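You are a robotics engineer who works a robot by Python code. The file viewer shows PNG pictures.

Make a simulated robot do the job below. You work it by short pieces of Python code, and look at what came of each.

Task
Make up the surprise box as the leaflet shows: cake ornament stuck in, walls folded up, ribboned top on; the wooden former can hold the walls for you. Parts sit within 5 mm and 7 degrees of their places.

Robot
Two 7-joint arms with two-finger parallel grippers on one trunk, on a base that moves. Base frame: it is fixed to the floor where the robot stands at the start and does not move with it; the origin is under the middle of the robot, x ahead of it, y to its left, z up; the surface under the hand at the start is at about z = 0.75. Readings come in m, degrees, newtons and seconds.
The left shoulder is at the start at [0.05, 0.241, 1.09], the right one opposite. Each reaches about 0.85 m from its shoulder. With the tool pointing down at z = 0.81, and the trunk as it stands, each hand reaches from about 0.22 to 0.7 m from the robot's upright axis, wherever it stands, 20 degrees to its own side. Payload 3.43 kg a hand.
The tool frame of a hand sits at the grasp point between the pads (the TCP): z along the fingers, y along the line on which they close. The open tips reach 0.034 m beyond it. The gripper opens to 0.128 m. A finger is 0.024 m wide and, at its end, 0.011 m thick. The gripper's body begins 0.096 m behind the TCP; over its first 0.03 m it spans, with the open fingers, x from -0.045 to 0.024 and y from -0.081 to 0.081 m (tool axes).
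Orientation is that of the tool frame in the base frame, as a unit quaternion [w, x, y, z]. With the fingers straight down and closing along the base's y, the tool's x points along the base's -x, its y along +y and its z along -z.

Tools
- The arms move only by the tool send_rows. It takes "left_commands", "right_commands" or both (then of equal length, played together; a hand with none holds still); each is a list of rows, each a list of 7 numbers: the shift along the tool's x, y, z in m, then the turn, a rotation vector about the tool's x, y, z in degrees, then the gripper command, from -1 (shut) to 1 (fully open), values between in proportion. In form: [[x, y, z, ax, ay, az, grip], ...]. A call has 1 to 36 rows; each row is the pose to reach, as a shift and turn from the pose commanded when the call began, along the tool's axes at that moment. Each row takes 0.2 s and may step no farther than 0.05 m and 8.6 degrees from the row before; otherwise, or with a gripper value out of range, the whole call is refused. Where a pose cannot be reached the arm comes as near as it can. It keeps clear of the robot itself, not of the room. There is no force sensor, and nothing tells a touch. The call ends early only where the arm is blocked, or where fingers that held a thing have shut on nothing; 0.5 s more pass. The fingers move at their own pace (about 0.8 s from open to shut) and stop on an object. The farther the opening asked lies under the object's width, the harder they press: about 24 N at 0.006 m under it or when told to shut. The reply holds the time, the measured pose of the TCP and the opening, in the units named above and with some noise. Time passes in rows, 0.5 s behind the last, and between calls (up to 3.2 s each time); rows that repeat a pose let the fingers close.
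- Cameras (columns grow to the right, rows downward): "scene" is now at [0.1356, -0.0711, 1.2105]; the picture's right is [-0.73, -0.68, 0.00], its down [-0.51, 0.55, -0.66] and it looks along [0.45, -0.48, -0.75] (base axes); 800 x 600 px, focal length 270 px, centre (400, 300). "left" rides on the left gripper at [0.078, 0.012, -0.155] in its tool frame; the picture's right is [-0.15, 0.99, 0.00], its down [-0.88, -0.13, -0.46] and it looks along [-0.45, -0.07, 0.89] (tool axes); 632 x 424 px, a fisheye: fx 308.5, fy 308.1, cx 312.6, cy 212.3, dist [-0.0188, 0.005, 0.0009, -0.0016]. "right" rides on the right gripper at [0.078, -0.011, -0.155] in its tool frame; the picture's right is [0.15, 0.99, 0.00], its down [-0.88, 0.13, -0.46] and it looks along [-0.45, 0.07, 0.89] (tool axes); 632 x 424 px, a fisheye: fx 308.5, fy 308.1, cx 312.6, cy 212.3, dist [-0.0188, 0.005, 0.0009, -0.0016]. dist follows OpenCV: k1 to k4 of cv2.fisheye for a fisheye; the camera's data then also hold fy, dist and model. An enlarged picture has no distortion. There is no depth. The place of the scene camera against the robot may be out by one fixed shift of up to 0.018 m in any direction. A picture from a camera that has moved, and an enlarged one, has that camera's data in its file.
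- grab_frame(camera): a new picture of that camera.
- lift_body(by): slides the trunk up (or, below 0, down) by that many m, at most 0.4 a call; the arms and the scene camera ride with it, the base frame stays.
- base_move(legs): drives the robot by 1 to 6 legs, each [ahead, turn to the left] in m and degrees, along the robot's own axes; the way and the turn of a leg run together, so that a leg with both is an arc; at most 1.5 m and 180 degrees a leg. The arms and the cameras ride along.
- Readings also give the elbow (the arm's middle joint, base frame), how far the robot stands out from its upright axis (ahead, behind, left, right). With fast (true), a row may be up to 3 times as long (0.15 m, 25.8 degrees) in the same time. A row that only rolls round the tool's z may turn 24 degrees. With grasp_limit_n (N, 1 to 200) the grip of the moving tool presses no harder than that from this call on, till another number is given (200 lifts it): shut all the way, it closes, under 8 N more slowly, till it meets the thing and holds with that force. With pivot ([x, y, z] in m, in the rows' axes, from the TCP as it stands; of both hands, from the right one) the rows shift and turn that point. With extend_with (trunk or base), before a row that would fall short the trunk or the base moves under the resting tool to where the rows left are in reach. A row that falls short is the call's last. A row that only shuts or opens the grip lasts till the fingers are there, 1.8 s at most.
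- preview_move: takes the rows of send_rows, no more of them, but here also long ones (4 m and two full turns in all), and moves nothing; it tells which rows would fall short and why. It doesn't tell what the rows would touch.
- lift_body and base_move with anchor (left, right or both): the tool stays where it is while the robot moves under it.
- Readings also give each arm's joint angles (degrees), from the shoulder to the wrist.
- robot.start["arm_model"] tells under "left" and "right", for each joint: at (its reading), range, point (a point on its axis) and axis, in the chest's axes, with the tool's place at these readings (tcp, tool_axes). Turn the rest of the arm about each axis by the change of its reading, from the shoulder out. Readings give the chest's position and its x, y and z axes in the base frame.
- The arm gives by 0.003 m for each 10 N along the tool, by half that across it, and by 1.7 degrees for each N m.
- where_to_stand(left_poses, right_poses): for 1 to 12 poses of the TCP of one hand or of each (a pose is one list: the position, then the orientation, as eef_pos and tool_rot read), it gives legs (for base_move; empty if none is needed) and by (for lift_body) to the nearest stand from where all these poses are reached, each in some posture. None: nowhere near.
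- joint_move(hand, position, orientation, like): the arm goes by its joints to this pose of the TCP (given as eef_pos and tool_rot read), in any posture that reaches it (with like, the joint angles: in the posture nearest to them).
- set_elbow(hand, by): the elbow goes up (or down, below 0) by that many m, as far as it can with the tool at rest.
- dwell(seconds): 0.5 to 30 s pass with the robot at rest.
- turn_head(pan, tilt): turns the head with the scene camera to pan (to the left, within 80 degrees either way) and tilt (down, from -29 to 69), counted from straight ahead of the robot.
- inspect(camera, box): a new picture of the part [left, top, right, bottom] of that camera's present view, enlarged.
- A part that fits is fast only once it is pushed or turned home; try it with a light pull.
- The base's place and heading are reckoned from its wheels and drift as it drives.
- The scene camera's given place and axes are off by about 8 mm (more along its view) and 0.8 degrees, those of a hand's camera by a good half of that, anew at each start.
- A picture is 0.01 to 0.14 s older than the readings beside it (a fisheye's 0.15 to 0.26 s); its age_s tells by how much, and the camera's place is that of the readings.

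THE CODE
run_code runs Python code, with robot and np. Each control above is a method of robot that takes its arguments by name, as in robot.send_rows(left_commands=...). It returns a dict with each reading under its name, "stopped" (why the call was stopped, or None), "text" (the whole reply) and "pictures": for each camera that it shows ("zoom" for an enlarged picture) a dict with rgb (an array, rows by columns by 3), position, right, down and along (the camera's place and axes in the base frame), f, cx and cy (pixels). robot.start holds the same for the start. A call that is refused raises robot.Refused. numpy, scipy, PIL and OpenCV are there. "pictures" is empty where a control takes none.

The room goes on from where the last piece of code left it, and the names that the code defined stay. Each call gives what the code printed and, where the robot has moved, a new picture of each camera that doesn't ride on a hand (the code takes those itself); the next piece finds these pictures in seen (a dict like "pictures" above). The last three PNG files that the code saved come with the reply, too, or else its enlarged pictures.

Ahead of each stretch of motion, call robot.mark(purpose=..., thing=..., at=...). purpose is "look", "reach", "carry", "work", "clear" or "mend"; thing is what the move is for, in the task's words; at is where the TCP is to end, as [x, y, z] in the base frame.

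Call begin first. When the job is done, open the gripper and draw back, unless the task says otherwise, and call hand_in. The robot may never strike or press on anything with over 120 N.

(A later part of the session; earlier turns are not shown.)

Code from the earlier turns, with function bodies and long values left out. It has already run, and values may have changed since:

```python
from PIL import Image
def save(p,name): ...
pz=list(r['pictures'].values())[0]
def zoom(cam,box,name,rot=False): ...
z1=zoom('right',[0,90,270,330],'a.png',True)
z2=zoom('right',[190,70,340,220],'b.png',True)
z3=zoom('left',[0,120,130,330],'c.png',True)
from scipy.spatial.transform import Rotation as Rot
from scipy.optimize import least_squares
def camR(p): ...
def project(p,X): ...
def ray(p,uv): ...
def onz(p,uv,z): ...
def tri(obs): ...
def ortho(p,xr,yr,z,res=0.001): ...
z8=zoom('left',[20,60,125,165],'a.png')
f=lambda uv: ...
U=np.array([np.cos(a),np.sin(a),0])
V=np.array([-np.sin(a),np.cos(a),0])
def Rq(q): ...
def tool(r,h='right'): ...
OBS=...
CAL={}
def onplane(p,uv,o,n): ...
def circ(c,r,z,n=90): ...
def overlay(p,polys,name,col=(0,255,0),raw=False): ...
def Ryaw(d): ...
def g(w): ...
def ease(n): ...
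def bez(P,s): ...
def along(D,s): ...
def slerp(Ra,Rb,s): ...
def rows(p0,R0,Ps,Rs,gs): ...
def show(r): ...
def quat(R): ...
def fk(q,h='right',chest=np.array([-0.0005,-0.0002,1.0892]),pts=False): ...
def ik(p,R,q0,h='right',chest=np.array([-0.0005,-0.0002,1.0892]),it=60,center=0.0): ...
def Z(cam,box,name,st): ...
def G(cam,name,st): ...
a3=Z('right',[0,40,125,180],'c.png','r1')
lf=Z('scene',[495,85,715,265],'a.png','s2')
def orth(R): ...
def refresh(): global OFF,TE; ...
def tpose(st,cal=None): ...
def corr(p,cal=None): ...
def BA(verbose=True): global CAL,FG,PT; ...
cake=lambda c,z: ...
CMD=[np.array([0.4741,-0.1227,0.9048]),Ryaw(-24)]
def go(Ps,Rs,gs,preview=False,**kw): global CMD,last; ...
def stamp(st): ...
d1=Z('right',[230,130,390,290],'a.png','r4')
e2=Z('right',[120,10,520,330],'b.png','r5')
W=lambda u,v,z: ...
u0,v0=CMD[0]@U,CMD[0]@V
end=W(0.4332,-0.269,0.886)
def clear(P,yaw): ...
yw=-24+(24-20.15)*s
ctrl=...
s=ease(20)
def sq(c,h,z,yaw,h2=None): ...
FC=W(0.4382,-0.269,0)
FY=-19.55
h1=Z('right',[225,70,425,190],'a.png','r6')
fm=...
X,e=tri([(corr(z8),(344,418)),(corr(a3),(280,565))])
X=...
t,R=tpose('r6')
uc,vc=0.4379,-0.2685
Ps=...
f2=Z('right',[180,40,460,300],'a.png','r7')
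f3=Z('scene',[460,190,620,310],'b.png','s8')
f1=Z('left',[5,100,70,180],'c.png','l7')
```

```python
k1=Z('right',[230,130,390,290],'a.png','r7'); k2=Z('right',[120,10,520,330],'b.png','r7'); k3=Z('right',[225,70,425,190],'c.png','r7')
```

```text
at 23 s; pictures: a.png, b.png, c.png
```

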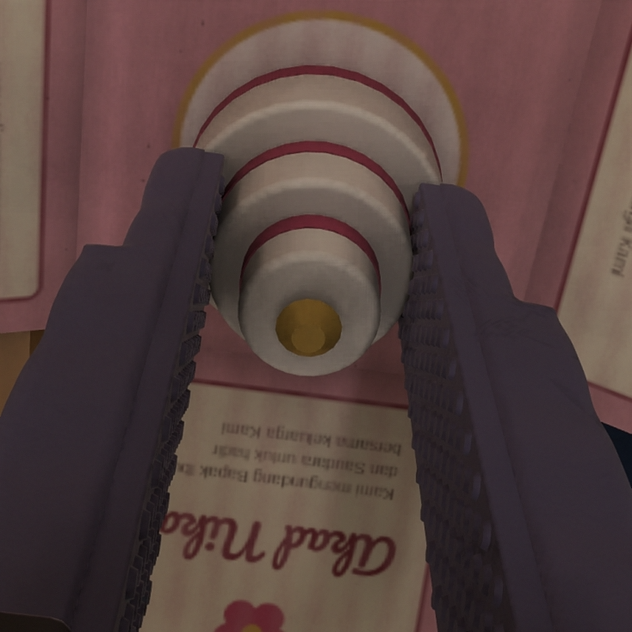

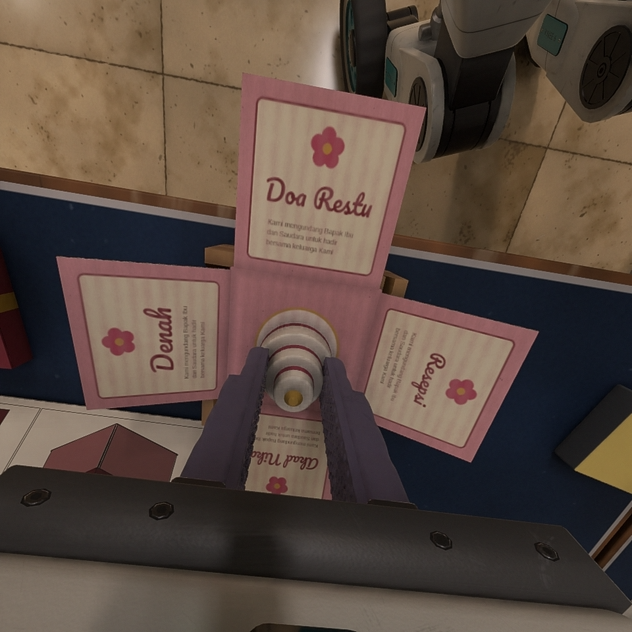

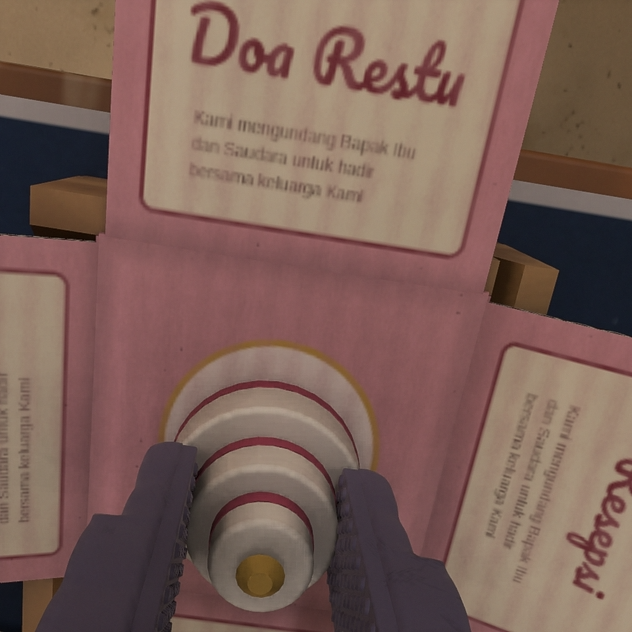

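```python
# cross model in its own frame: x far, y left, z up, origin at the middle of the floor's top
def crosspts(x,hg=0.045):
    c=W(x[0],x[1],x[2]); R=Rot.from_euler('z',x[5],degrees=True).as_matrix()@Rot.from_euler('xy',x[3:5],degrees=True).as_matrix()
    L=0.1302-hg; w=0.0437; out={}
    for nm,(n1,n2),d,a_ in (('Doa',('L','R'),(-1,0),x[6]),('Ak',('L','R'),(1,0),x[7]),('Res',('F','N'),(0,1),x[8]),('Den',('F','N'),(0,-1),x[9])):
        d=np.array([d[0],d[1],0.]); t=np.array([0,1,0.]) if d[0] else np.array([1,0,0.]); a_=np.radians(a_)
        tip=d*(hg+L*np.cos(a_))+[0,0,L*np.sin(a_)]
        out[nm+n1]=c+R@(tip+w*t); out[nm+n2]=c+R@(tip-w*t)
    for nm,(i,j) in (('NL',(-1,1)),('NR',(-1,-1)),('FL',(1,1)),('FR',(1,-1))): out[nm]=c+R@np.array([i*0.0448,j*0.0448,0])
    return out
def fitcross(ob,x0):
    cs={id(p):corr(p) for p,_,_ in ob}
    def res(x):
        P=crosspts(x); return np.concatenate([project(cs[id(p)],P[n])-uv for p,n,uv in ob])
    s=least_squares(res,x0,x_scale=[.001]*3+[1]*7,loss='soft_l1'); print(s.x); print(s.fun.round(1)); return s.x
OBS['Nw out R']+=[(k3,(29,186)),(h1,(60,195))]; OBS['Lw near out']+=[(k3,(560,270)),(h1,(532,268)),(f1,(324,197))]
OBS['screw']+=[(f1,(545,350))]; OBS['Fw out L']+=[(f1,(435,503)),(f3,(225,316))]; OBS['leafbot']+=[(f1,(552,524))]
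OBS['Rw far out']+=[(f2,(131,471))]; OBS['Lw far out']+=[(f3,(235,343))]
OBS['xResF']=[(k2,(470,463)),(f3,(118,292)),(f1,(476,505))]; OBS['xResN']=[(k2,(539,330)),(f3,(176,473)),(f1,(383,274))]; OBS['xAkL']=[(f3,(243,180)),(f1,(398,631))]; OBS['xAkR']=[(f3,(447,175)),(f1,(181,595))]; OBS['xDenF']=[(k2,(86,410)),(f3,(748,286))]
BA(False); print(CAL['r7'],CAL['r6'],CAL['l7'],CAL['s8'],CAL['right'])
ob=[(k2,'DoaL',(425,110)),(k2,'DoaR',(242,73)),(k2,'DenN',(56,256)),(k2,'DenF',(86,410)),(k2,'ResN',(539,330)),(k2,'ResF',(470,463)),(k3,'NR',(100,235)),(k3,'NL',(488,296)),
(f3,'ResF',(118,292)),(f3,'ResN',(176,473)),(f3,'AkL',(243,180)),(f3,'AkR',(447,175)),(f3,'FL',(276,362)),(f3,'DenF',(748,286)),(f1,'ResF',(476,505)),(f1,'ResN',(383,274)),(f1,'AkR',(181,595)),(f1,'FL',(388,442)),(f1,'NL',(284,213))]
x7=fitcross(ob,[0.432,-0.268,0.805,0,0,-19.5,10,20,20,20])
t,R=tpose('r7'); print('tool uvz',t@U,t@V,t[2])
for k in ('Lw far out','Lw near out','Rw near out','Fw out L','Nw out R','Rw far out'): print(k,PT[k]@U,PT[k]@V,PT[k][2])
```

```text
[-0.0001 -0.0006 -0.0006  0.0001  0.0005  0.0003] [-0.0001 -0.0005  0.     -0.0002  0.0001  0.0004] [ 0.0001 -0.0006 -0.0005  0.0003  0.0001 -0.0003] [-0.0001  0.0002 -0.0002 -0.0003 -0.0003  0.0002] [ 0.0011 -0.001   0.0015 -0.0001 -0.0038  0.0002]
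[  0.43    -0.2685   0.806   -0.0842   2.8248 -19.8267  -1.2981  16.7004
  28.77    24.6253]
[ 0.5 -0.9  1.7  0.6 -0.7  0.3  0.2 -0.1  0.2  2.5  0.6 -0.6  0.6  1.8
 -0.4  1.1 -1.1  0.6  0.3  1.3 -0.4  0.5  1.5  0.3  1.7  1.  -0.   0.1
  0.2  0.6 -1.5 -0.7 -0.2 -0.2 -2.2 -0.9  0.8  1.2]
tool uvz 0.4365531488667138 -0.2685433743027934 0.8612674899919326
Lw far out 0.48413244416952306 -0.20813935310767182 0.8057757738741178
Lw near out 0.376839038403668 -0.20860273174362975 0.8067949153900688
Rw near out 0.39112218210403643 -0.3290354227281532 0.8058525806289223
Fw out L 0.4980475909278808 -0.20771877819325021 0.8067626512828692
Nw out R 0.3776346103288695 -0.3303269474061751 0.8056460587526756
Rw far out 0.49881523391272825 -0.3292726353468657 0.806360433316636
at 23 s; pictures: none, as the robot has not moved
```

```python
tg=W(0.436,vc,0.870)
robot.mark(purpose='mend',thing='cake ornament, lifted after the box caught on the former rim',at=tg.tolist())
Ps=[W(u_,vc,z) for u_,z in ((0.4372,0.852),(0.4365,0.858),(0.436,0.863),(0.436,0.867),(0.436,0.870))]
r=go(Ps,Ryaw(-20.1),-1)
g8=stamp('r8'); m1=Z('right',[230,130,390,290],'m1.png','r8'); m3=Z('right',[225,70,425,190],'m3.png','r8'); m2=Z('right',[120,10,520,330],'a.png','r8'); m4=Z('scene',[460,190,620,310],'b.png','s9')
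gl=stamp('l8'); m5=Z('left',[5,100,70,180],'c.png','l8')
```

```text
rows 5 max step 0.006 0.0
every row is in reach
t 24.2 stopped None
right [ 0.319  -0.4014  0.8708] rot [ -0.09  -0.13 -20.15] w 0.0322 [95.9, 92.1, -92.2, 126.1, -88.2, 93.2, -125.8] [0.0604, -0.5531, 1.0895]
left [0.4285 0.1092 1.0296] rot [ 0.   -0.11  0.  ] w 0.1281 [111.5, 29.5, -85.5, 96.0, 110.7, -102.6, 69.6] [0.3093, 0.3736, 1.1937]
chest [-0.0009, -0.0002, 1.0899] [-0.004, 0.0007, 0.0]
cmd [ 0.3179 -0.4014  0.87  ] err [0.0011 0.     0.0008]
r8 [ 0.3183 -0.4011  0.8701] [ -0.23  -0.13 -20.09]
l8 [0.4281 0.1095 1.0296] [-0.01  0.01 -0.08]
at 24 s; pictures: scene, a.png, b.png, c.png
```

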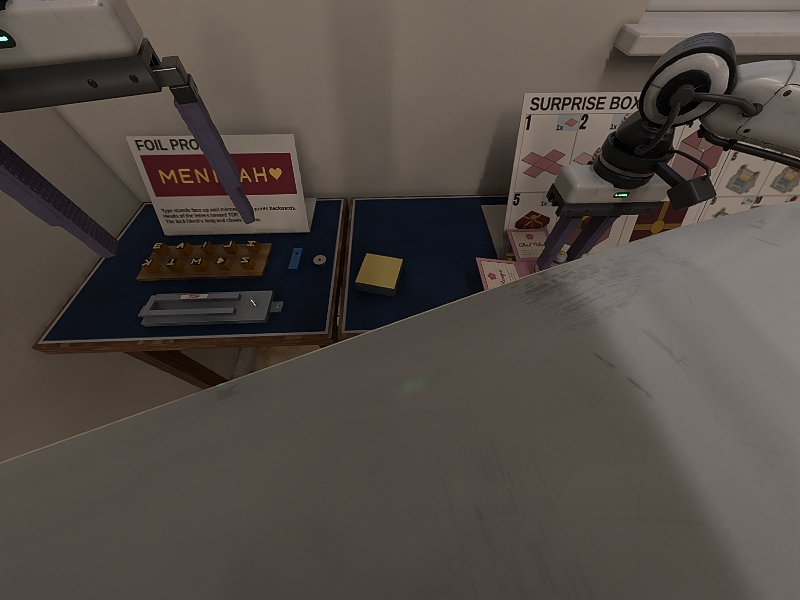

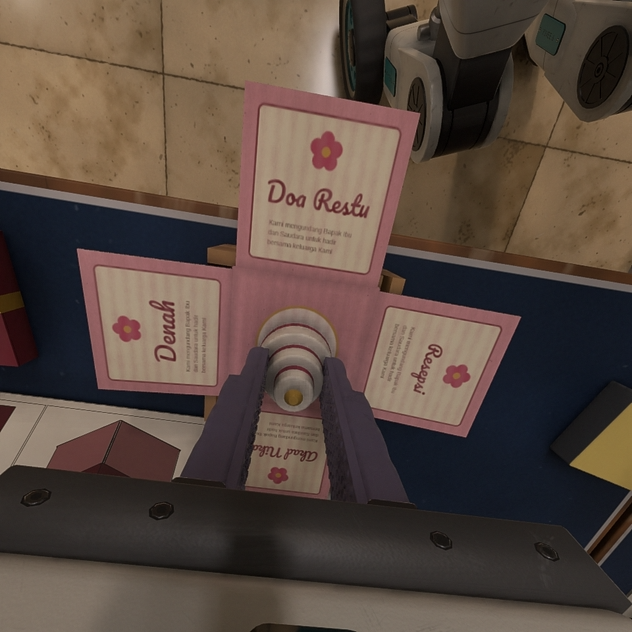

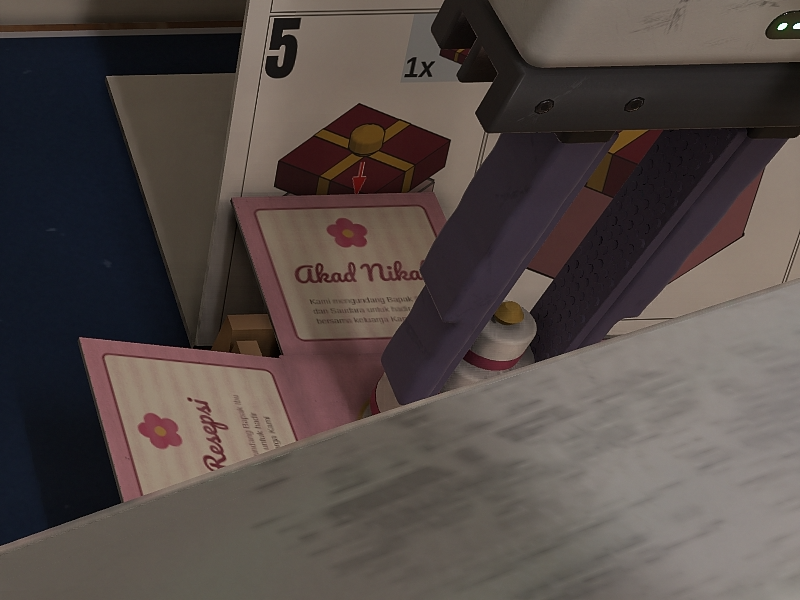

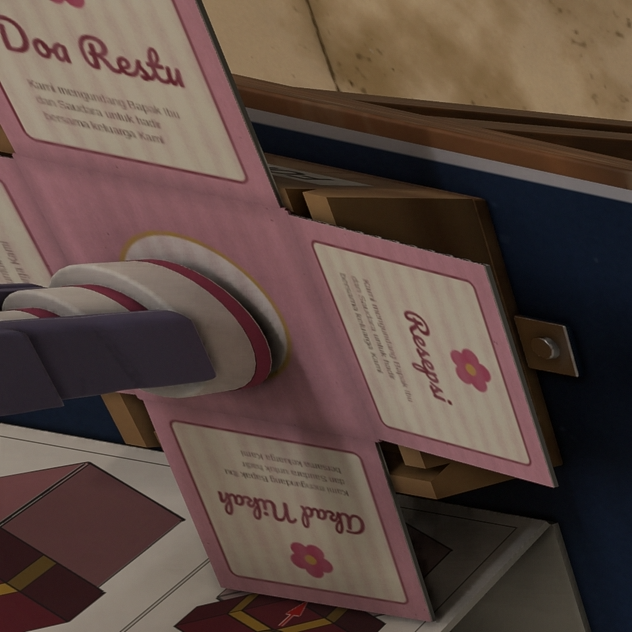

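```python
OBS['Nw out R']+=[(m2,(208,248))]; OBS['Lw near out']+=[(m2,(406,278)),(m5,(325,194))]
OBS['screw']+=[(m5,(545,348))]; OBS['Fw out L']+=[(m5,(436,501)),(m4,(226,315))]; OBS['leafbot']+=[(m5,(551,521))]
OBS['yResF']=[(m2,(467,437)),(m4,(80,337)),(m5,(553,487))]; OBS['yResN']=[(m2,(521,316)),(m5,(486,264))]; OBS['yAkL']=[(m4,(232,198)),(m5,(429,620))]; OBS['yAkR']=[(m4,(435,192)),(m5,(220,586))]
BA(False)
ob=[(m2,'DoaL',(420,114)),(m2,'DoaR',(245,81)),(m2,'DenN',(77,248)),(m2,'DenF',(99,389)),(m2,'ResN',(521,316)),(m2,'ResF',(467,437)),
(m4,'ResF',(80,337)),(m4,'AkL',(232,198)),(m4,'AkR',(435,192)),(m4,'FL',(279,356)),(m5,'ResF',(553,487)),(m5,'ResN',(486,264)),(m5,'AkR',(220,586)),(m5,'AkL',(429,620)),(m5,'FL',(379,441)),(m5,'NL',(283,210))]
x8=fitcross(ob,[0.432,-0.268,0.808,0,0,-19.5,0,0,0,0])
t,R=tpose('r8'); print('tool uvz',t@U,t@V,t[2])
for k in ('yResF','yResN','yAkL','yAkR'): X=PT[k]; print(k,X@U,X@V,X[2],'leaflet u there',0.5302+0.574*(X[2]-0.002-0.751))
Image.fromarray(np.hstack([d1['rgb'][:420,130:500],k1['rgb'][:420,130:500],m1['rgb'][:420,130:500]])).save('a.png')
save(m3,'b.png')
```

```text
[  0.43    -0.2681   0.8081   0.1848   0.5659 -19.7429   0.3132   3.7709
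  10.4277  10.4379]
[ 0.5 -0.2  1.7  0.2  0.4  0.4 -0.2  0.1 -0.2 -0.  -1.1 -1.  -0.3  0.2
  0.2 -0.7 -0.1  0.4  3.1  0.5  0.7  0.3 -2.   0.2 -0.2  1.1  2.1  2.1
 -2.9 -0.7  0.9 -0.7]
tool uvz 0.43622556025965054 -0.26871005480688265 0.8696056521975983
yResF 0.4729357438041287 -0.13883136548064193 0.8241322298622341 leaflet u there 0.5710298999409223
yResN 0.38576924373331184 -0.13919217552802346 0.8239921803988115 leaflet u there 0.5709495115489178
yAkL 0.5579026063554453 -0.2227339134039334 0.8139019943957589 leaflet u there 0.5651577447831656
yAkR 0.5597851448312708 -0.3109060245623088 0.8124171200314151 leaflet u there 0.5643054268980323
at 24 s; pictures: a.png, b.png
```

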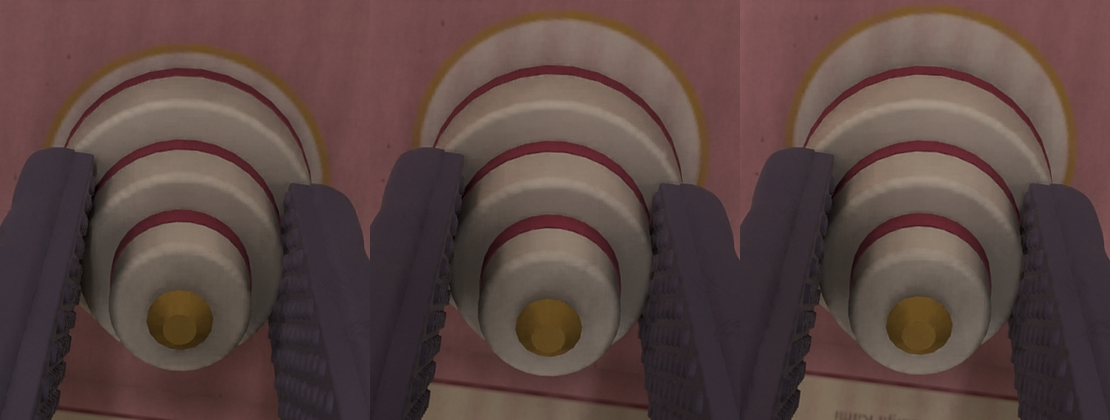

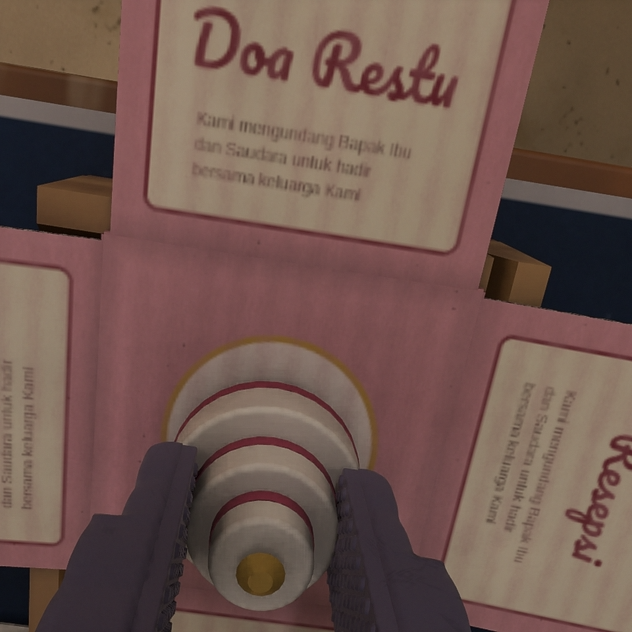

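```python
m4b=Z('scene',[460,190,620,310],'b.png','s9')
print(np.abs(m4b['rgb'].astype(int)-m4['rgb']).mean())
m6=Z('left',[15,110,55,150],'a.png','l8'); m7=Z('left',[10,140,60,190],'c.png','l8')
# leaflet points: corners of the printed pictures
for nm,o in {'frame bl':[(z2,f((314,54))),(z8,(501,521))],'box5 bottom':[(z2,f((449,103))),(z8,(404,510)),(z3,f((218,478)))],'box6 bottom':[(z8,(187,470)),(lf,(336,555)),(z3,f((392,510))),(m2,(120,420)),(z1,f((165,381)))],'lid6 top':[(lf,(361,373)),(z3,f((505,393))),(pz,(407,332))]}.items():
    X,e=tri([(corr(p),uv) for p,uv in o]); print(nm,X@U,X@V,X[2],'model u',0.5302+0.574*(X[2]-0.751),e)
```

```text
0.7981840277777777
frame bl 0.5325862596860527 -0.22848020836145966 0.7581894351977855 model u 0.5343267358035289 [0.0001 0.0001]
box5 bottom 0.5348334346347234 -0.2851160053022595 0.7657135770780074 model u 0.5386455932427763 [0.0003 0.0017 0.0019]
box6 bottom 0.5374297517610573 -0.4158533808460128 0.7629139391451567 model u 0.53703860106932 [0.0015 0.0014 0.0015 0.001  0.0004]
lid6 top 0.5939568893469932 -0.39805943302351543 0.861879599015322 model u 0.5938448898347948 [0.0024 0.0006 0.0023]
at 24 s; pictures: b.png, a.png, c.png
```

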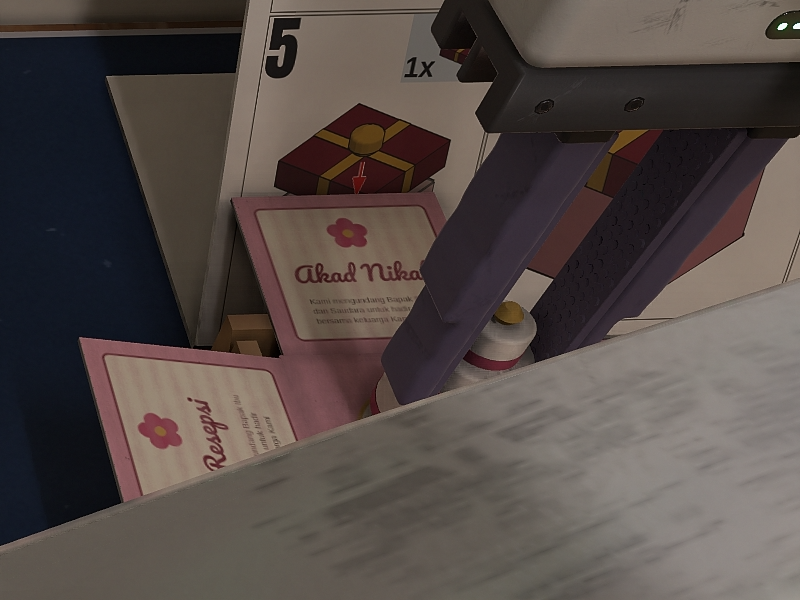

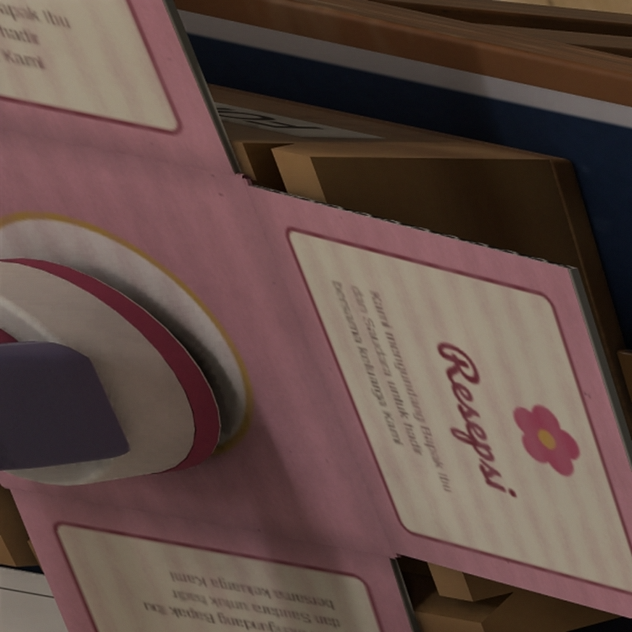

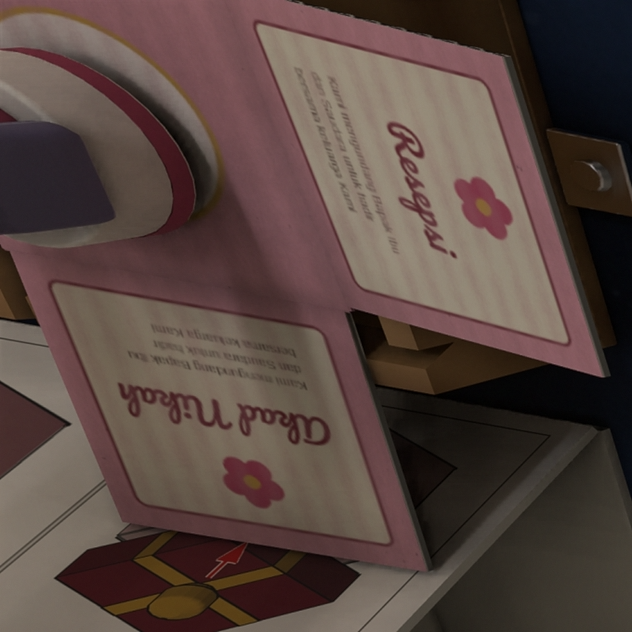

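```python
ur,vr=0.4298,-0.2683
robot.mark(purpose='mend',thing='cake ornament, pressed home on the box floor again',at=W(ur,vr,0.858).tolist())
Ps=[W(0.433,vc,0.8705),W(0.4302,vr,0.8695),W(ur,vr,0.867),W(ur,vr,0.864),W(ur,vr,0.861)]+[W(ur,vr,0.858)]*5
r=go(Ps,Ryaw(-20.1),-1)
g9=stamp('r9'); n1=Z('right',[230,130,390,290],'a.png','r9'); n2=Z('right',[120,10,520,330],'b.png','r9')
gl=stamp('l9'); n5=Z('left',[5,100,70,180],'c.png','l9')
```

```text
rows 10 max step 0.003 0.0
every row is in reach
t 26.3 stopped None
right [ 0.3105 -0.3977  0.8639] rot [ -0.07  -0.25 -20.04] w 0.0322 [94.7, 93.1, -92.6, 127.7, -89.2, 91.9, -125.3] [0.0519, -0.5513, 1.0914]
left [0.4287 0.1109 1.0298] rot [ 0.   -0.11  0.  ] w 0.1281 [111.5, 29.5, -85.5, 96.1, 110.6, -102.6, 69.6] [0.3099, 0.378, 1.1915]
chest [-0.0004, 0.0014, 1.0883] [-0.004, 0.0007, 0.0]
cmd [ 0.3121 -0.3991  0.858 ] err [-0.0016  0.0014  0.0059]
r9 [ 0.311  -0.3982  0.8635] [ -0.29  -0.18 -20.14]
l9 [0.4284 0.1112 1.0302] [ 0.06 -0.13  0.01]
at 26 s; pictures: scene, a.png, b.png, c.png
```

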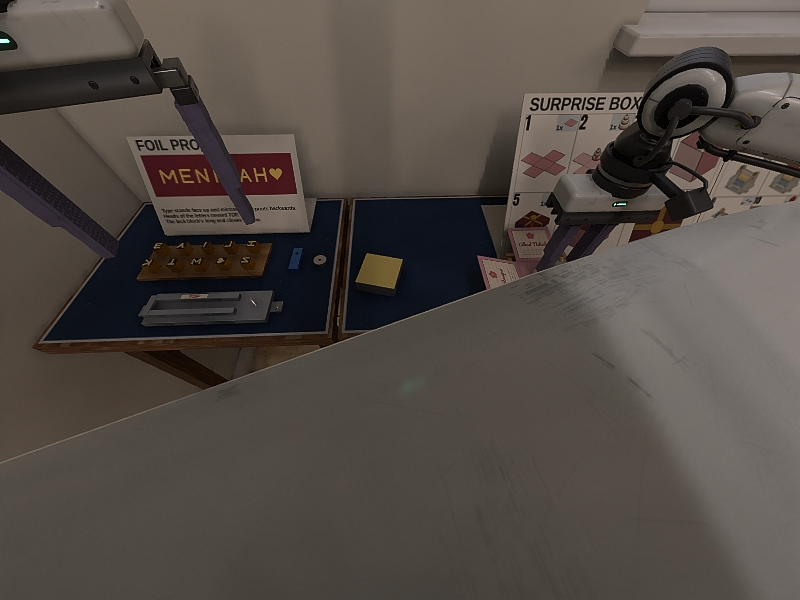

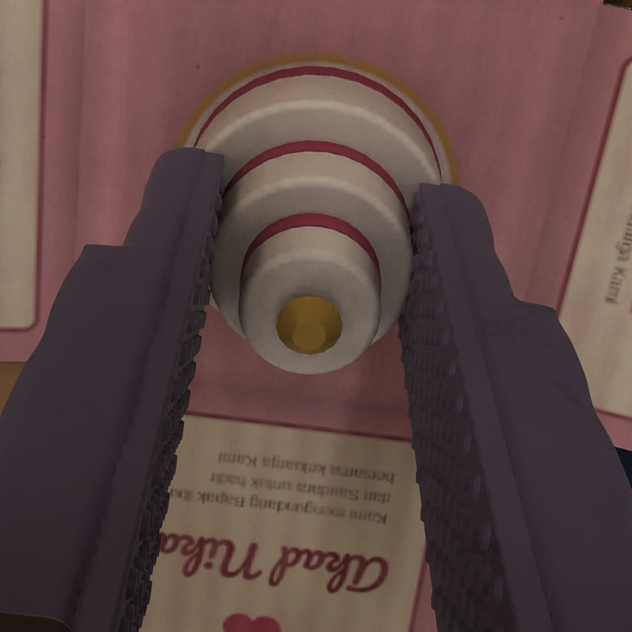

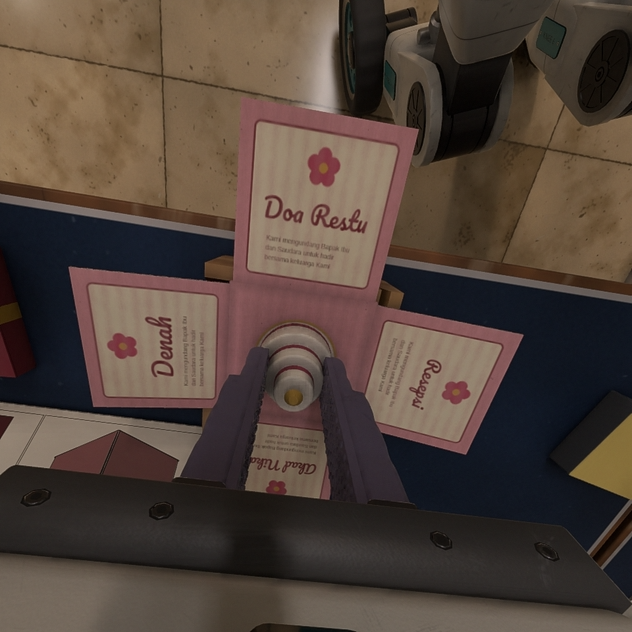

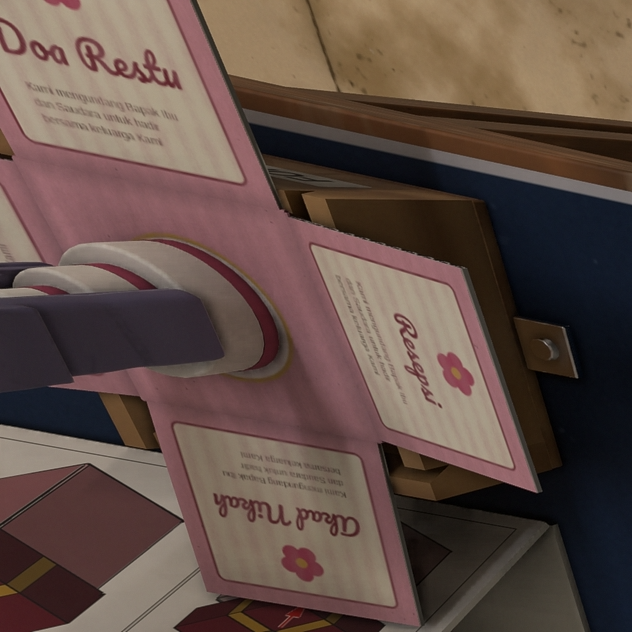

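```python
OBS['Nw out R']+=[(n2,(204,262))]; OBS['Lw near out']+=[(n2,(405,293)),(n5,(324,196))]
OBS['screw']+=[(n5,(545,349))]; OBS['Fw out L']+=[(n5,(435,502))]; OBS['leafbot']+=[(n5,(551,523))]
OBS['wResF']=[(n2,(466,455)),(n5,(537,492))]; OBS['wResN']=[(n2,(524,334)),(n5,(462,267))]
BA(False)
ob=[(n2,'DoaL',(418,129)),(n2,'DoaR',(241,97)),(n2,'DenN',(68,266)),(n2,'DenF',(93,407)),(n2,'ResN',(524,334)),(n2,'ResF',(466,455)),
(n5,'ResF',(537,492)),(n5,'ResN',(462,267)),(n5,'AkR',(208,590)),(n5,'AkL',(420,625)),(n5,'FL',(380,442)),(n5,'NL',(283,211))]
x9=fitcross(ob,x8)
t,R=tpose('r9'); print('tool uvz',t@U,t@V,t[2])
n6=Z('left',[15,110,55,150],'a.png','l9'); n4=Z('scene',[470,230,540,290],'b.png','s10')
```

```text
[  0.4299  -0.2684   0.807    0.433    1.2897 -19.7256  -0.1015   8.2064
  14.4851  14.4936]
[ 0.2 -0.   0.6 -0.1 -0.   0.3 -0.2 -0.2 -0.2  0.2 -0.1 -0.9  0.5 -0.2
 -0.7  0.   0.1  0.3  0.1  0.7 -1.  -1.2  0.5  0.4]
tool uvz 0.4284423584501196 -0.2681488350815487 0.8631303027145407
at 26 s; pictures: a.png, b.png
```

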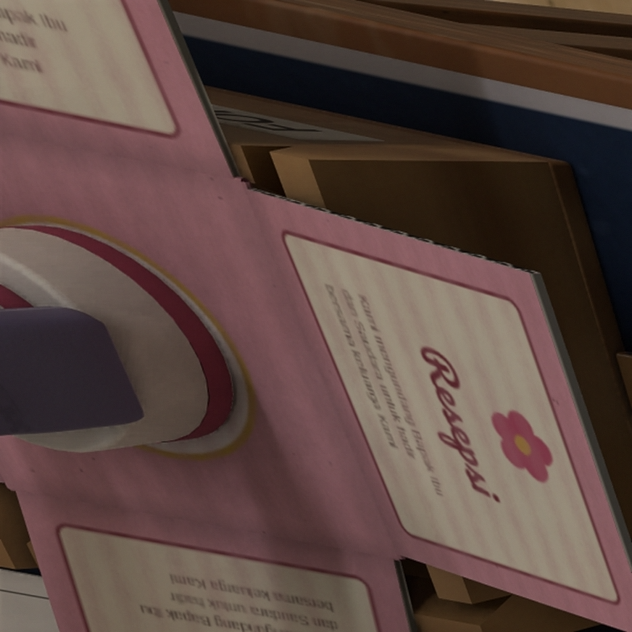

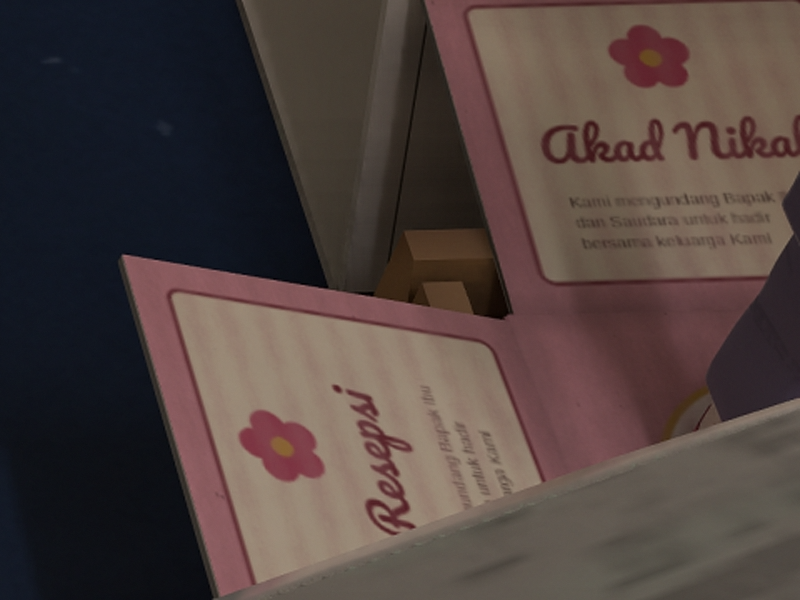

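```python
robot.mark(purpose='mend',thing='box, slid to the centre of the wooden former',at=W(0.4378,-0.2688,0.860).tolist())
Ps=[W(u_,v_,z) for u_,v_,z in ((0.4300,vr,0.860),(0.4312,-0.2684,0.8605),(0.433,-0.2685,0.8605),(0.435,-0.2686,0.8603),(0.4368,-0.2687,0.860),(0.4378,-0.2688,0.860))]
r=go(Ps,Ryaw(-20.1),-1)
g10=stamp('r10'); o1=Z('right',[230,130,390,290],'a.png','r10'); o2=Z('right',[120,10,520,330],'b.png','r10')
gl=stamp('l10'); o5=Z('left',[5,100,70,180],'c.png','l10')
```

```text
rows 6 max step 0.002 0.0
every row is in reach
t 27.8 stopped None
right [ 0.3174 -0.4009  0.8635] rot [ -0.21  -0.15 -20.04] w 0.0322 [94.5, 92.2, -92.5, 126.2, -89.1, 91.9, -126.0] [0.0576, -0.5518, 1.0882]
left [0.4288 0.1108 1.03  ] rot [ 0.   -0.11  0.  ] w 0.1281 [111.5, 29.5, -85.5, 96.1, 110.6, -102.6, 69.6] [0.3099, 0.378, 1.1915]
chest [-0.0003, 0.0013, 1.0883] [-0.004, 0.0007, 0.0]
cmd [ 0.3195 -0.4023  0.86  ] err [-0.0021  0.0014  0.0035]
r10 [ 0.3175 -0.4007  0.8637] [ -0.17  -0.09 -20.06]
l10 [0.4286 0.1111 1.0303] [ 0.07 -0.14 -0.01]
at 28 s; pictures: scene, a.png, b.png, c.png
```

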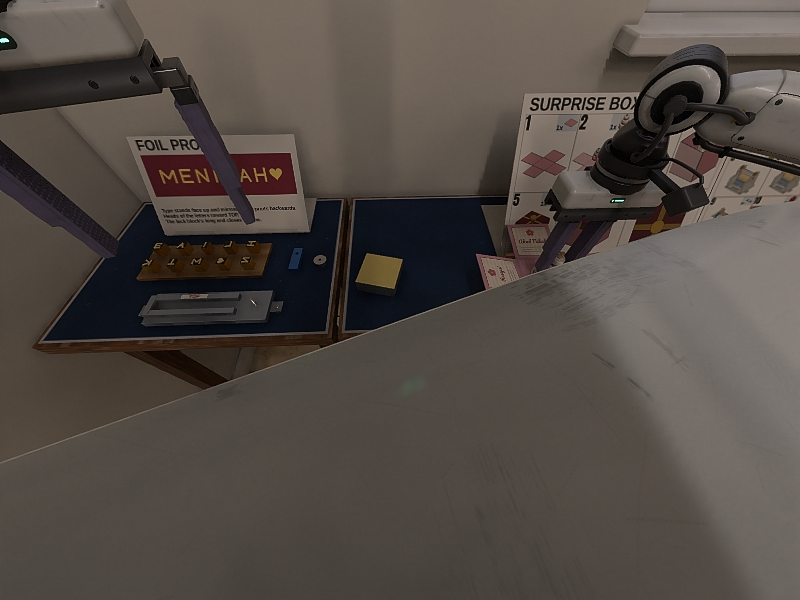

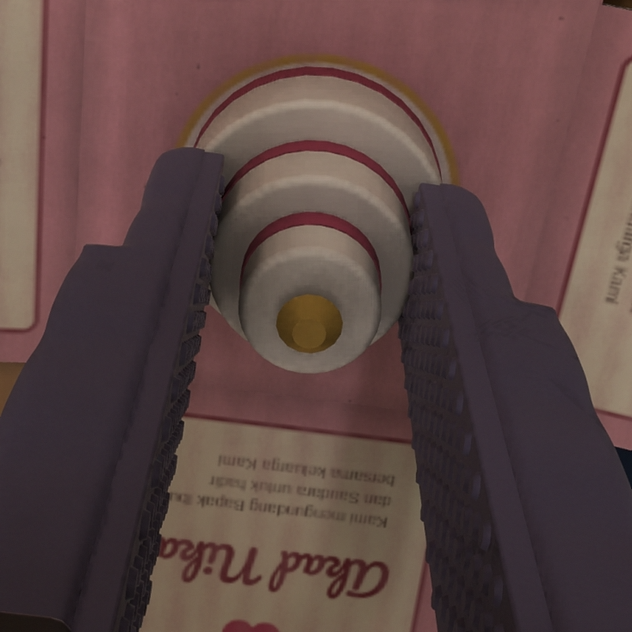

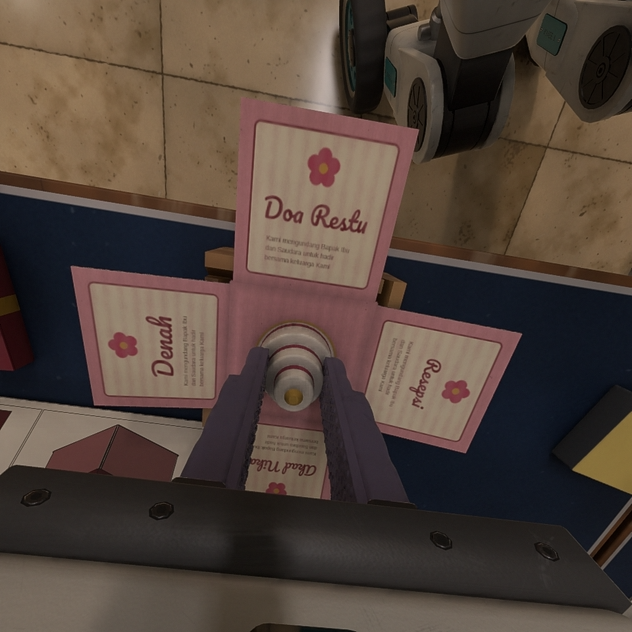

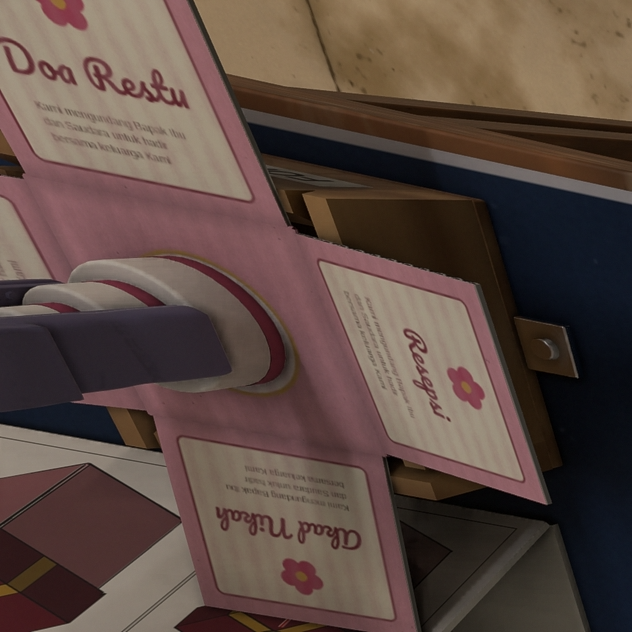

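```python
uc,vc=0.4379,-0.2693
robot.mark(purpose='work',thing='box walls, folded up by pushing the box into the wooden former',at=W(uc,vc,0.812).tolist())
Ps=[W(uc,vc,z) for z in (0.858,0.855,0.852,0.849,0.846,0.843,0.841)]
r=go(Ps,Ryaw(-20.1),-1)
def look(i):
    stamp('r%d'%i); a=Z('right',[230,130,390,290],'a.png','r%d'%i); b=Z('right',[120,10,520,330],'b.png','r%d'%i)
    stamp('l%d'%i); c=Z('left',[5,100,70,180],'c.png','l%d'%i)
    t=TE['r%d'%i][0]; print('tool uvz',round(t@U,4),round(t@V,4),round(t[2],4),'force about',round((t[2]-CMD[0][2])/0.0003))
    return a,b,c
L11=look(11)
```

```text
rows 7 max step 0.003 0.0
every row is in reach
t 29.5 stopped None
right [ 0.3178 -0.4022  0.8525] rot [ -0.19  -0.27 -20.28] w 0.0323 [92.8, 92.3, -93.3, 125.9, -90.5, 89.6, -126.3] [0.0561, -0.5503, 1.089]
left [0.4271 0.1114 1.0301] rot [-0.11 -0.23  0.  ] w 0.1281 [111.5, 29.5, -85.5, 96.1, 110.6, -102.6, 69.6] [0.3099, 0.378, 1.1915]
chest [-0.0004, 0.002, 1.0897] [-0.004, 0.0007, 0.0]
cmd [ 0.3194 -0.4028  0.841 ] err [-0.0016  0.0006  0.0115]
r11 [ 0.3181 -0.4018  0.8523] [ -0.1   -0.3  -20.18]
l11 [0.4272 0.1114 1.03  ] [-0.01 -0.18 -0.03]
tool uvz 0.4363 -0.2688 0.8523 force about 38
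at 29 s; pictures: scene, a.png, b.png, c.png
```

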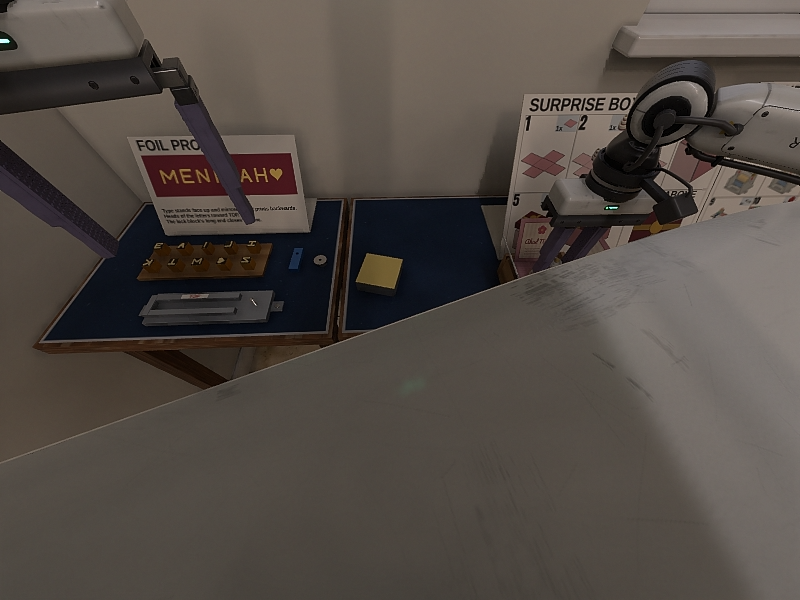

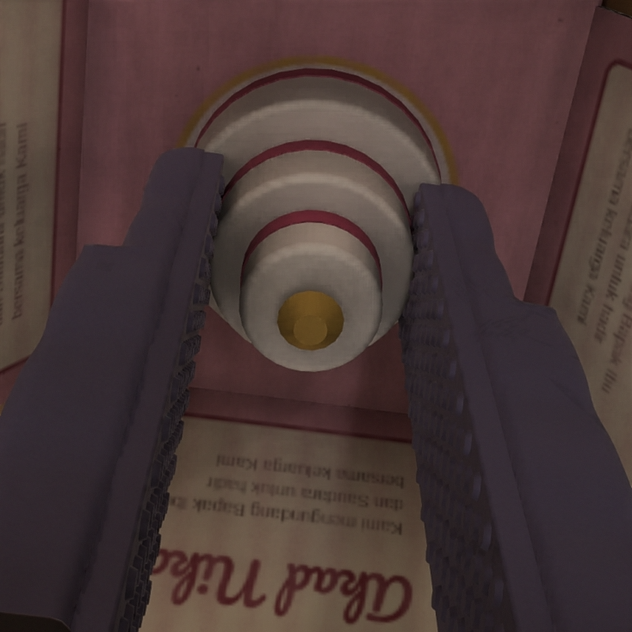

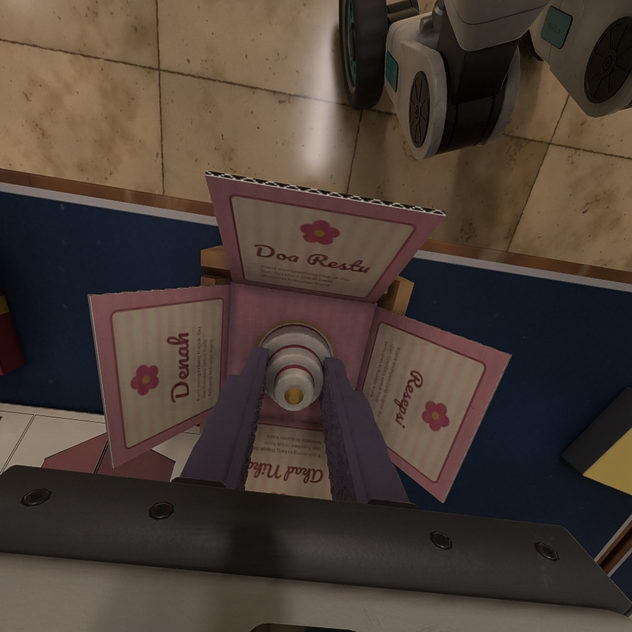

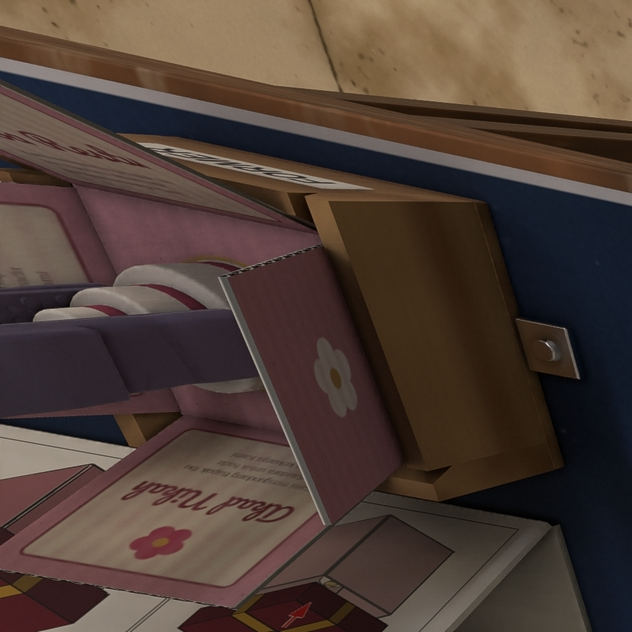

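```python
Ps=[W(uc+0.0002,vc-0.0002,z) for z in (0.839,0.8365,0.834,0.832,0.8305)]
r=go(Ps,Ryaw(-20.1),-1)
L12=look(12)
```

```text
rows 5 max step 0.0025 0.0
every row is in reach
t 30.6 stopped None
right [ 0.3178 -0.4021  0.852 ] rot [ -0.19  -0.27 -20.28] w 0.0323 [92.4, 92.2, -93.3, 125.6, -90.7, 89.3, -126.4] [0.0581, -0.5493, 1.0891]
left [0.4261 0.1125 1.0294] rot [-0.11 -0.23  0.  ] w 0.1281 [111.4, 29.5, -85.5, 96.1, 110.6, -102.5, 69.6] [0.3099, 0.378, 1.1915]
chest [-0.0035, 0.0027, 1.0904] [-0.004, 0.0007, 0.0]
cmd [ 0.3195 -0.4031  0.8305] err [-0.0017  0.001   0.0215]
r12 [ 0.3181 -0.4017  0.8518] [ -0.12  -0.36 -20.18]
l12 [0.4266 0.1131 1.0301] [-0.09 -0.27 -0.03]
tool uvz 0.4363 -0.2687 0.8518 force about 71
at 31 s; pictures: scene, a.png, b.png, c.png
```

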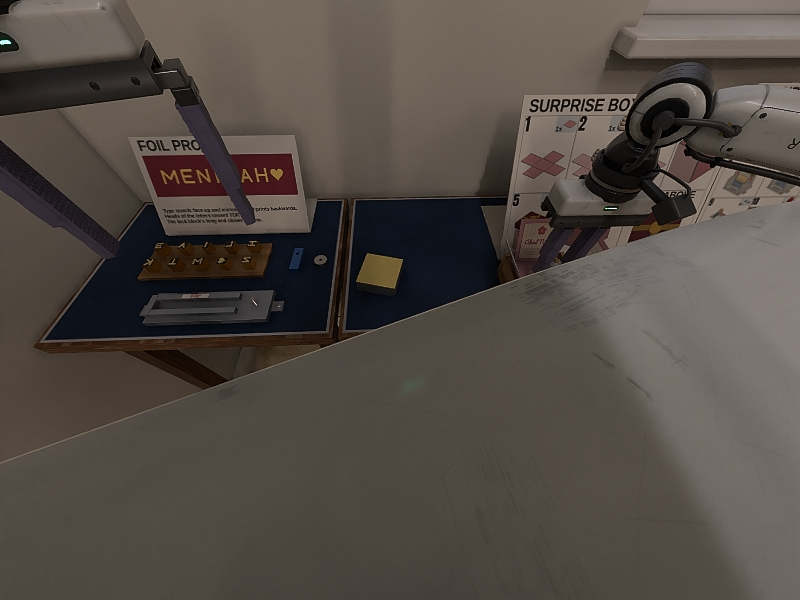

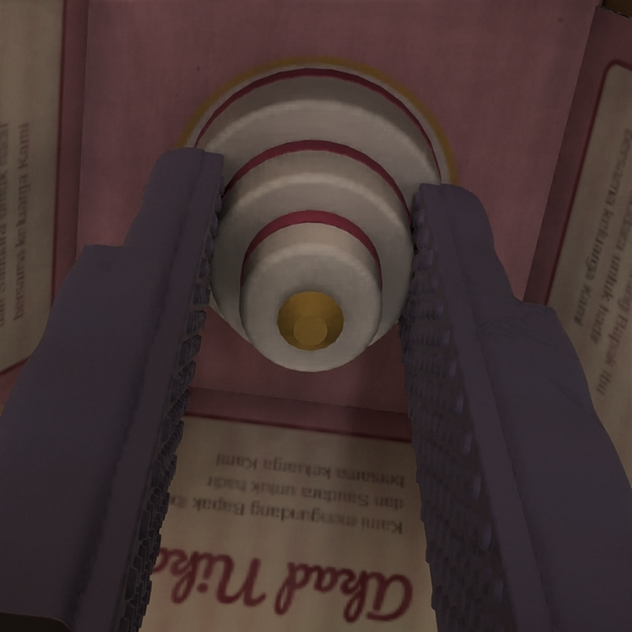

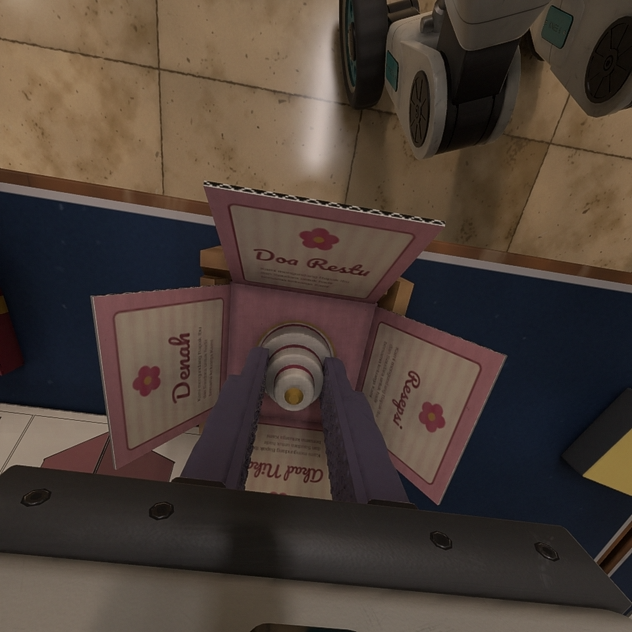

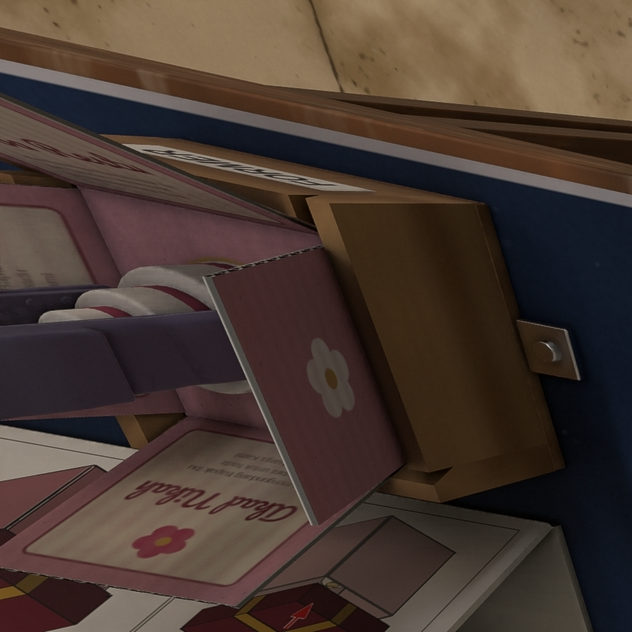

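```python
a,b,c=L11
OBS['Nw out R']+=[(b,(200,251))]; OBS['Lw near out']+=[(b,(414,283)),(c,(325,196))]; OBS['screw']+=[(c,(547,350))]; OBS['Fw out L']+=[(c,(437,502))]; OBS['leafbot']+=[(c,(553,524))]
ob11=[(b,'DoaL',(444,216)),(b,'DoaR',(205,176)),(b,'DenN',(91,294)),(b,'DenF',(114,467)),(b,'ResN',(510,355)),(b,'ResF',(442,502)),(b,'NR',(230,283)),(b,'NL',(377,305)),(c,'ResF',(331,522)),(c,'ResN',(227,275)),(c,'AkL',(238,606)),(c,'FR',(184,416)),(c,'NR',(73,185))]
a,b,c=L12
OBS['Nw out R']+=[(b,(200,251))]; OBS['Lw near out']+=[(b,(414,283)),(c,(327,198))]; OBS['screw']+=[(c,(548,352))]; OBS['Fw out L']+=[(c,(438,504))]; OBS['leafbot']+=[(c,(554,525))]
ob12=[(b,'DoaL',(444,226)),(b,'DoaR',(203,186)),(b,'DenN',(94,296)),(b,'DenF',(117,469)),(b,'ResN',(505,355)),(b,'ResF',(438,504)),(b,'NR',(230,283)),(b,'NL',(377,305)),(c,'ResF',(317,522)),(c,'ResN',(213,275)),(c,'AkL',(239,604)),(c,'FR',(187,417)),(c,'NR',(76,187))]
BA(False)
x11=fitcross(ob11,[0.4377,-0.2688,0.796,0,0,-19.7,58,58,58,58]); x12=fitcross(ob12,x11)
for s in ('r11','r12'): t,R=tpose(s); print('tool uvz',t@U,t@V,t[2])
for k in ('Lw far out','Lw far in','Lw near out','Rw near out','Fw out L','Nw out R','Rw far out'): print(k,round(PT[k]@U,4),round(PT[k]@V,4),round(PT[k][2],4))
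q1_=Z('right',[215,90,285,160],'a.png','r12'); q2_=Z('right',[365,115,435,185],'b.png','r12'); q3_=Z('left',[18,118,58,168],'c.png','l12')
```

```text
[  0.4386  -0.2691   0.7958  -0.4433  -0.4088 -19.7479  57.0561  60.0329
  57.997   59.499 ]
[ 0.3  0.2  0.6 -0.1 -0.8  2.9 -0.2  1.4 -0.9 -0.4  0.5 -0.8  0.9  0.
 -2.1 -0.9  0.5  1.1 -0.4 -0.3 -0.5  1.4 -0.2 -2.6  1.9 -1.4]
[  0.4384  -0.2691   0.7955  -0.6956  -0.5538 -19.7253  59.8412  60.8781
  60.7785  60.8797]
[ 0.  -0.   1.6  0.1 -0.4  1.5 -0.4  1.2 -0.5 -0.8  0.3 -1.5  0.9 -0.3
 -2.1 -1.3  1.5  1.7 -1.2 -0.1 -0.6  2.  -0.5 -2.   2.6 -0.8]
tool uvz 0.4357428156239053 -0.26890730780473177 0.8522342613046203
tool uvz 0.4357104853984909 -0.26886122316282296 0.8519034272333392
Lw far out 0.4843 -0.2079 0.8062
Lw far in 0.484 -0.2154 0.8071
Lw near out 0.3766 -0.2084 0.8071
Rw near out 0.3913 -0.329 0.8061
Fw out L 0.4982 -0.2074 0.8078
Nw out R 0.3777 -0.3303 0.8058
Rw far out 0.499 -0.329 0.8068
at 31 s; pictures: a.png, b.png, c.png
```

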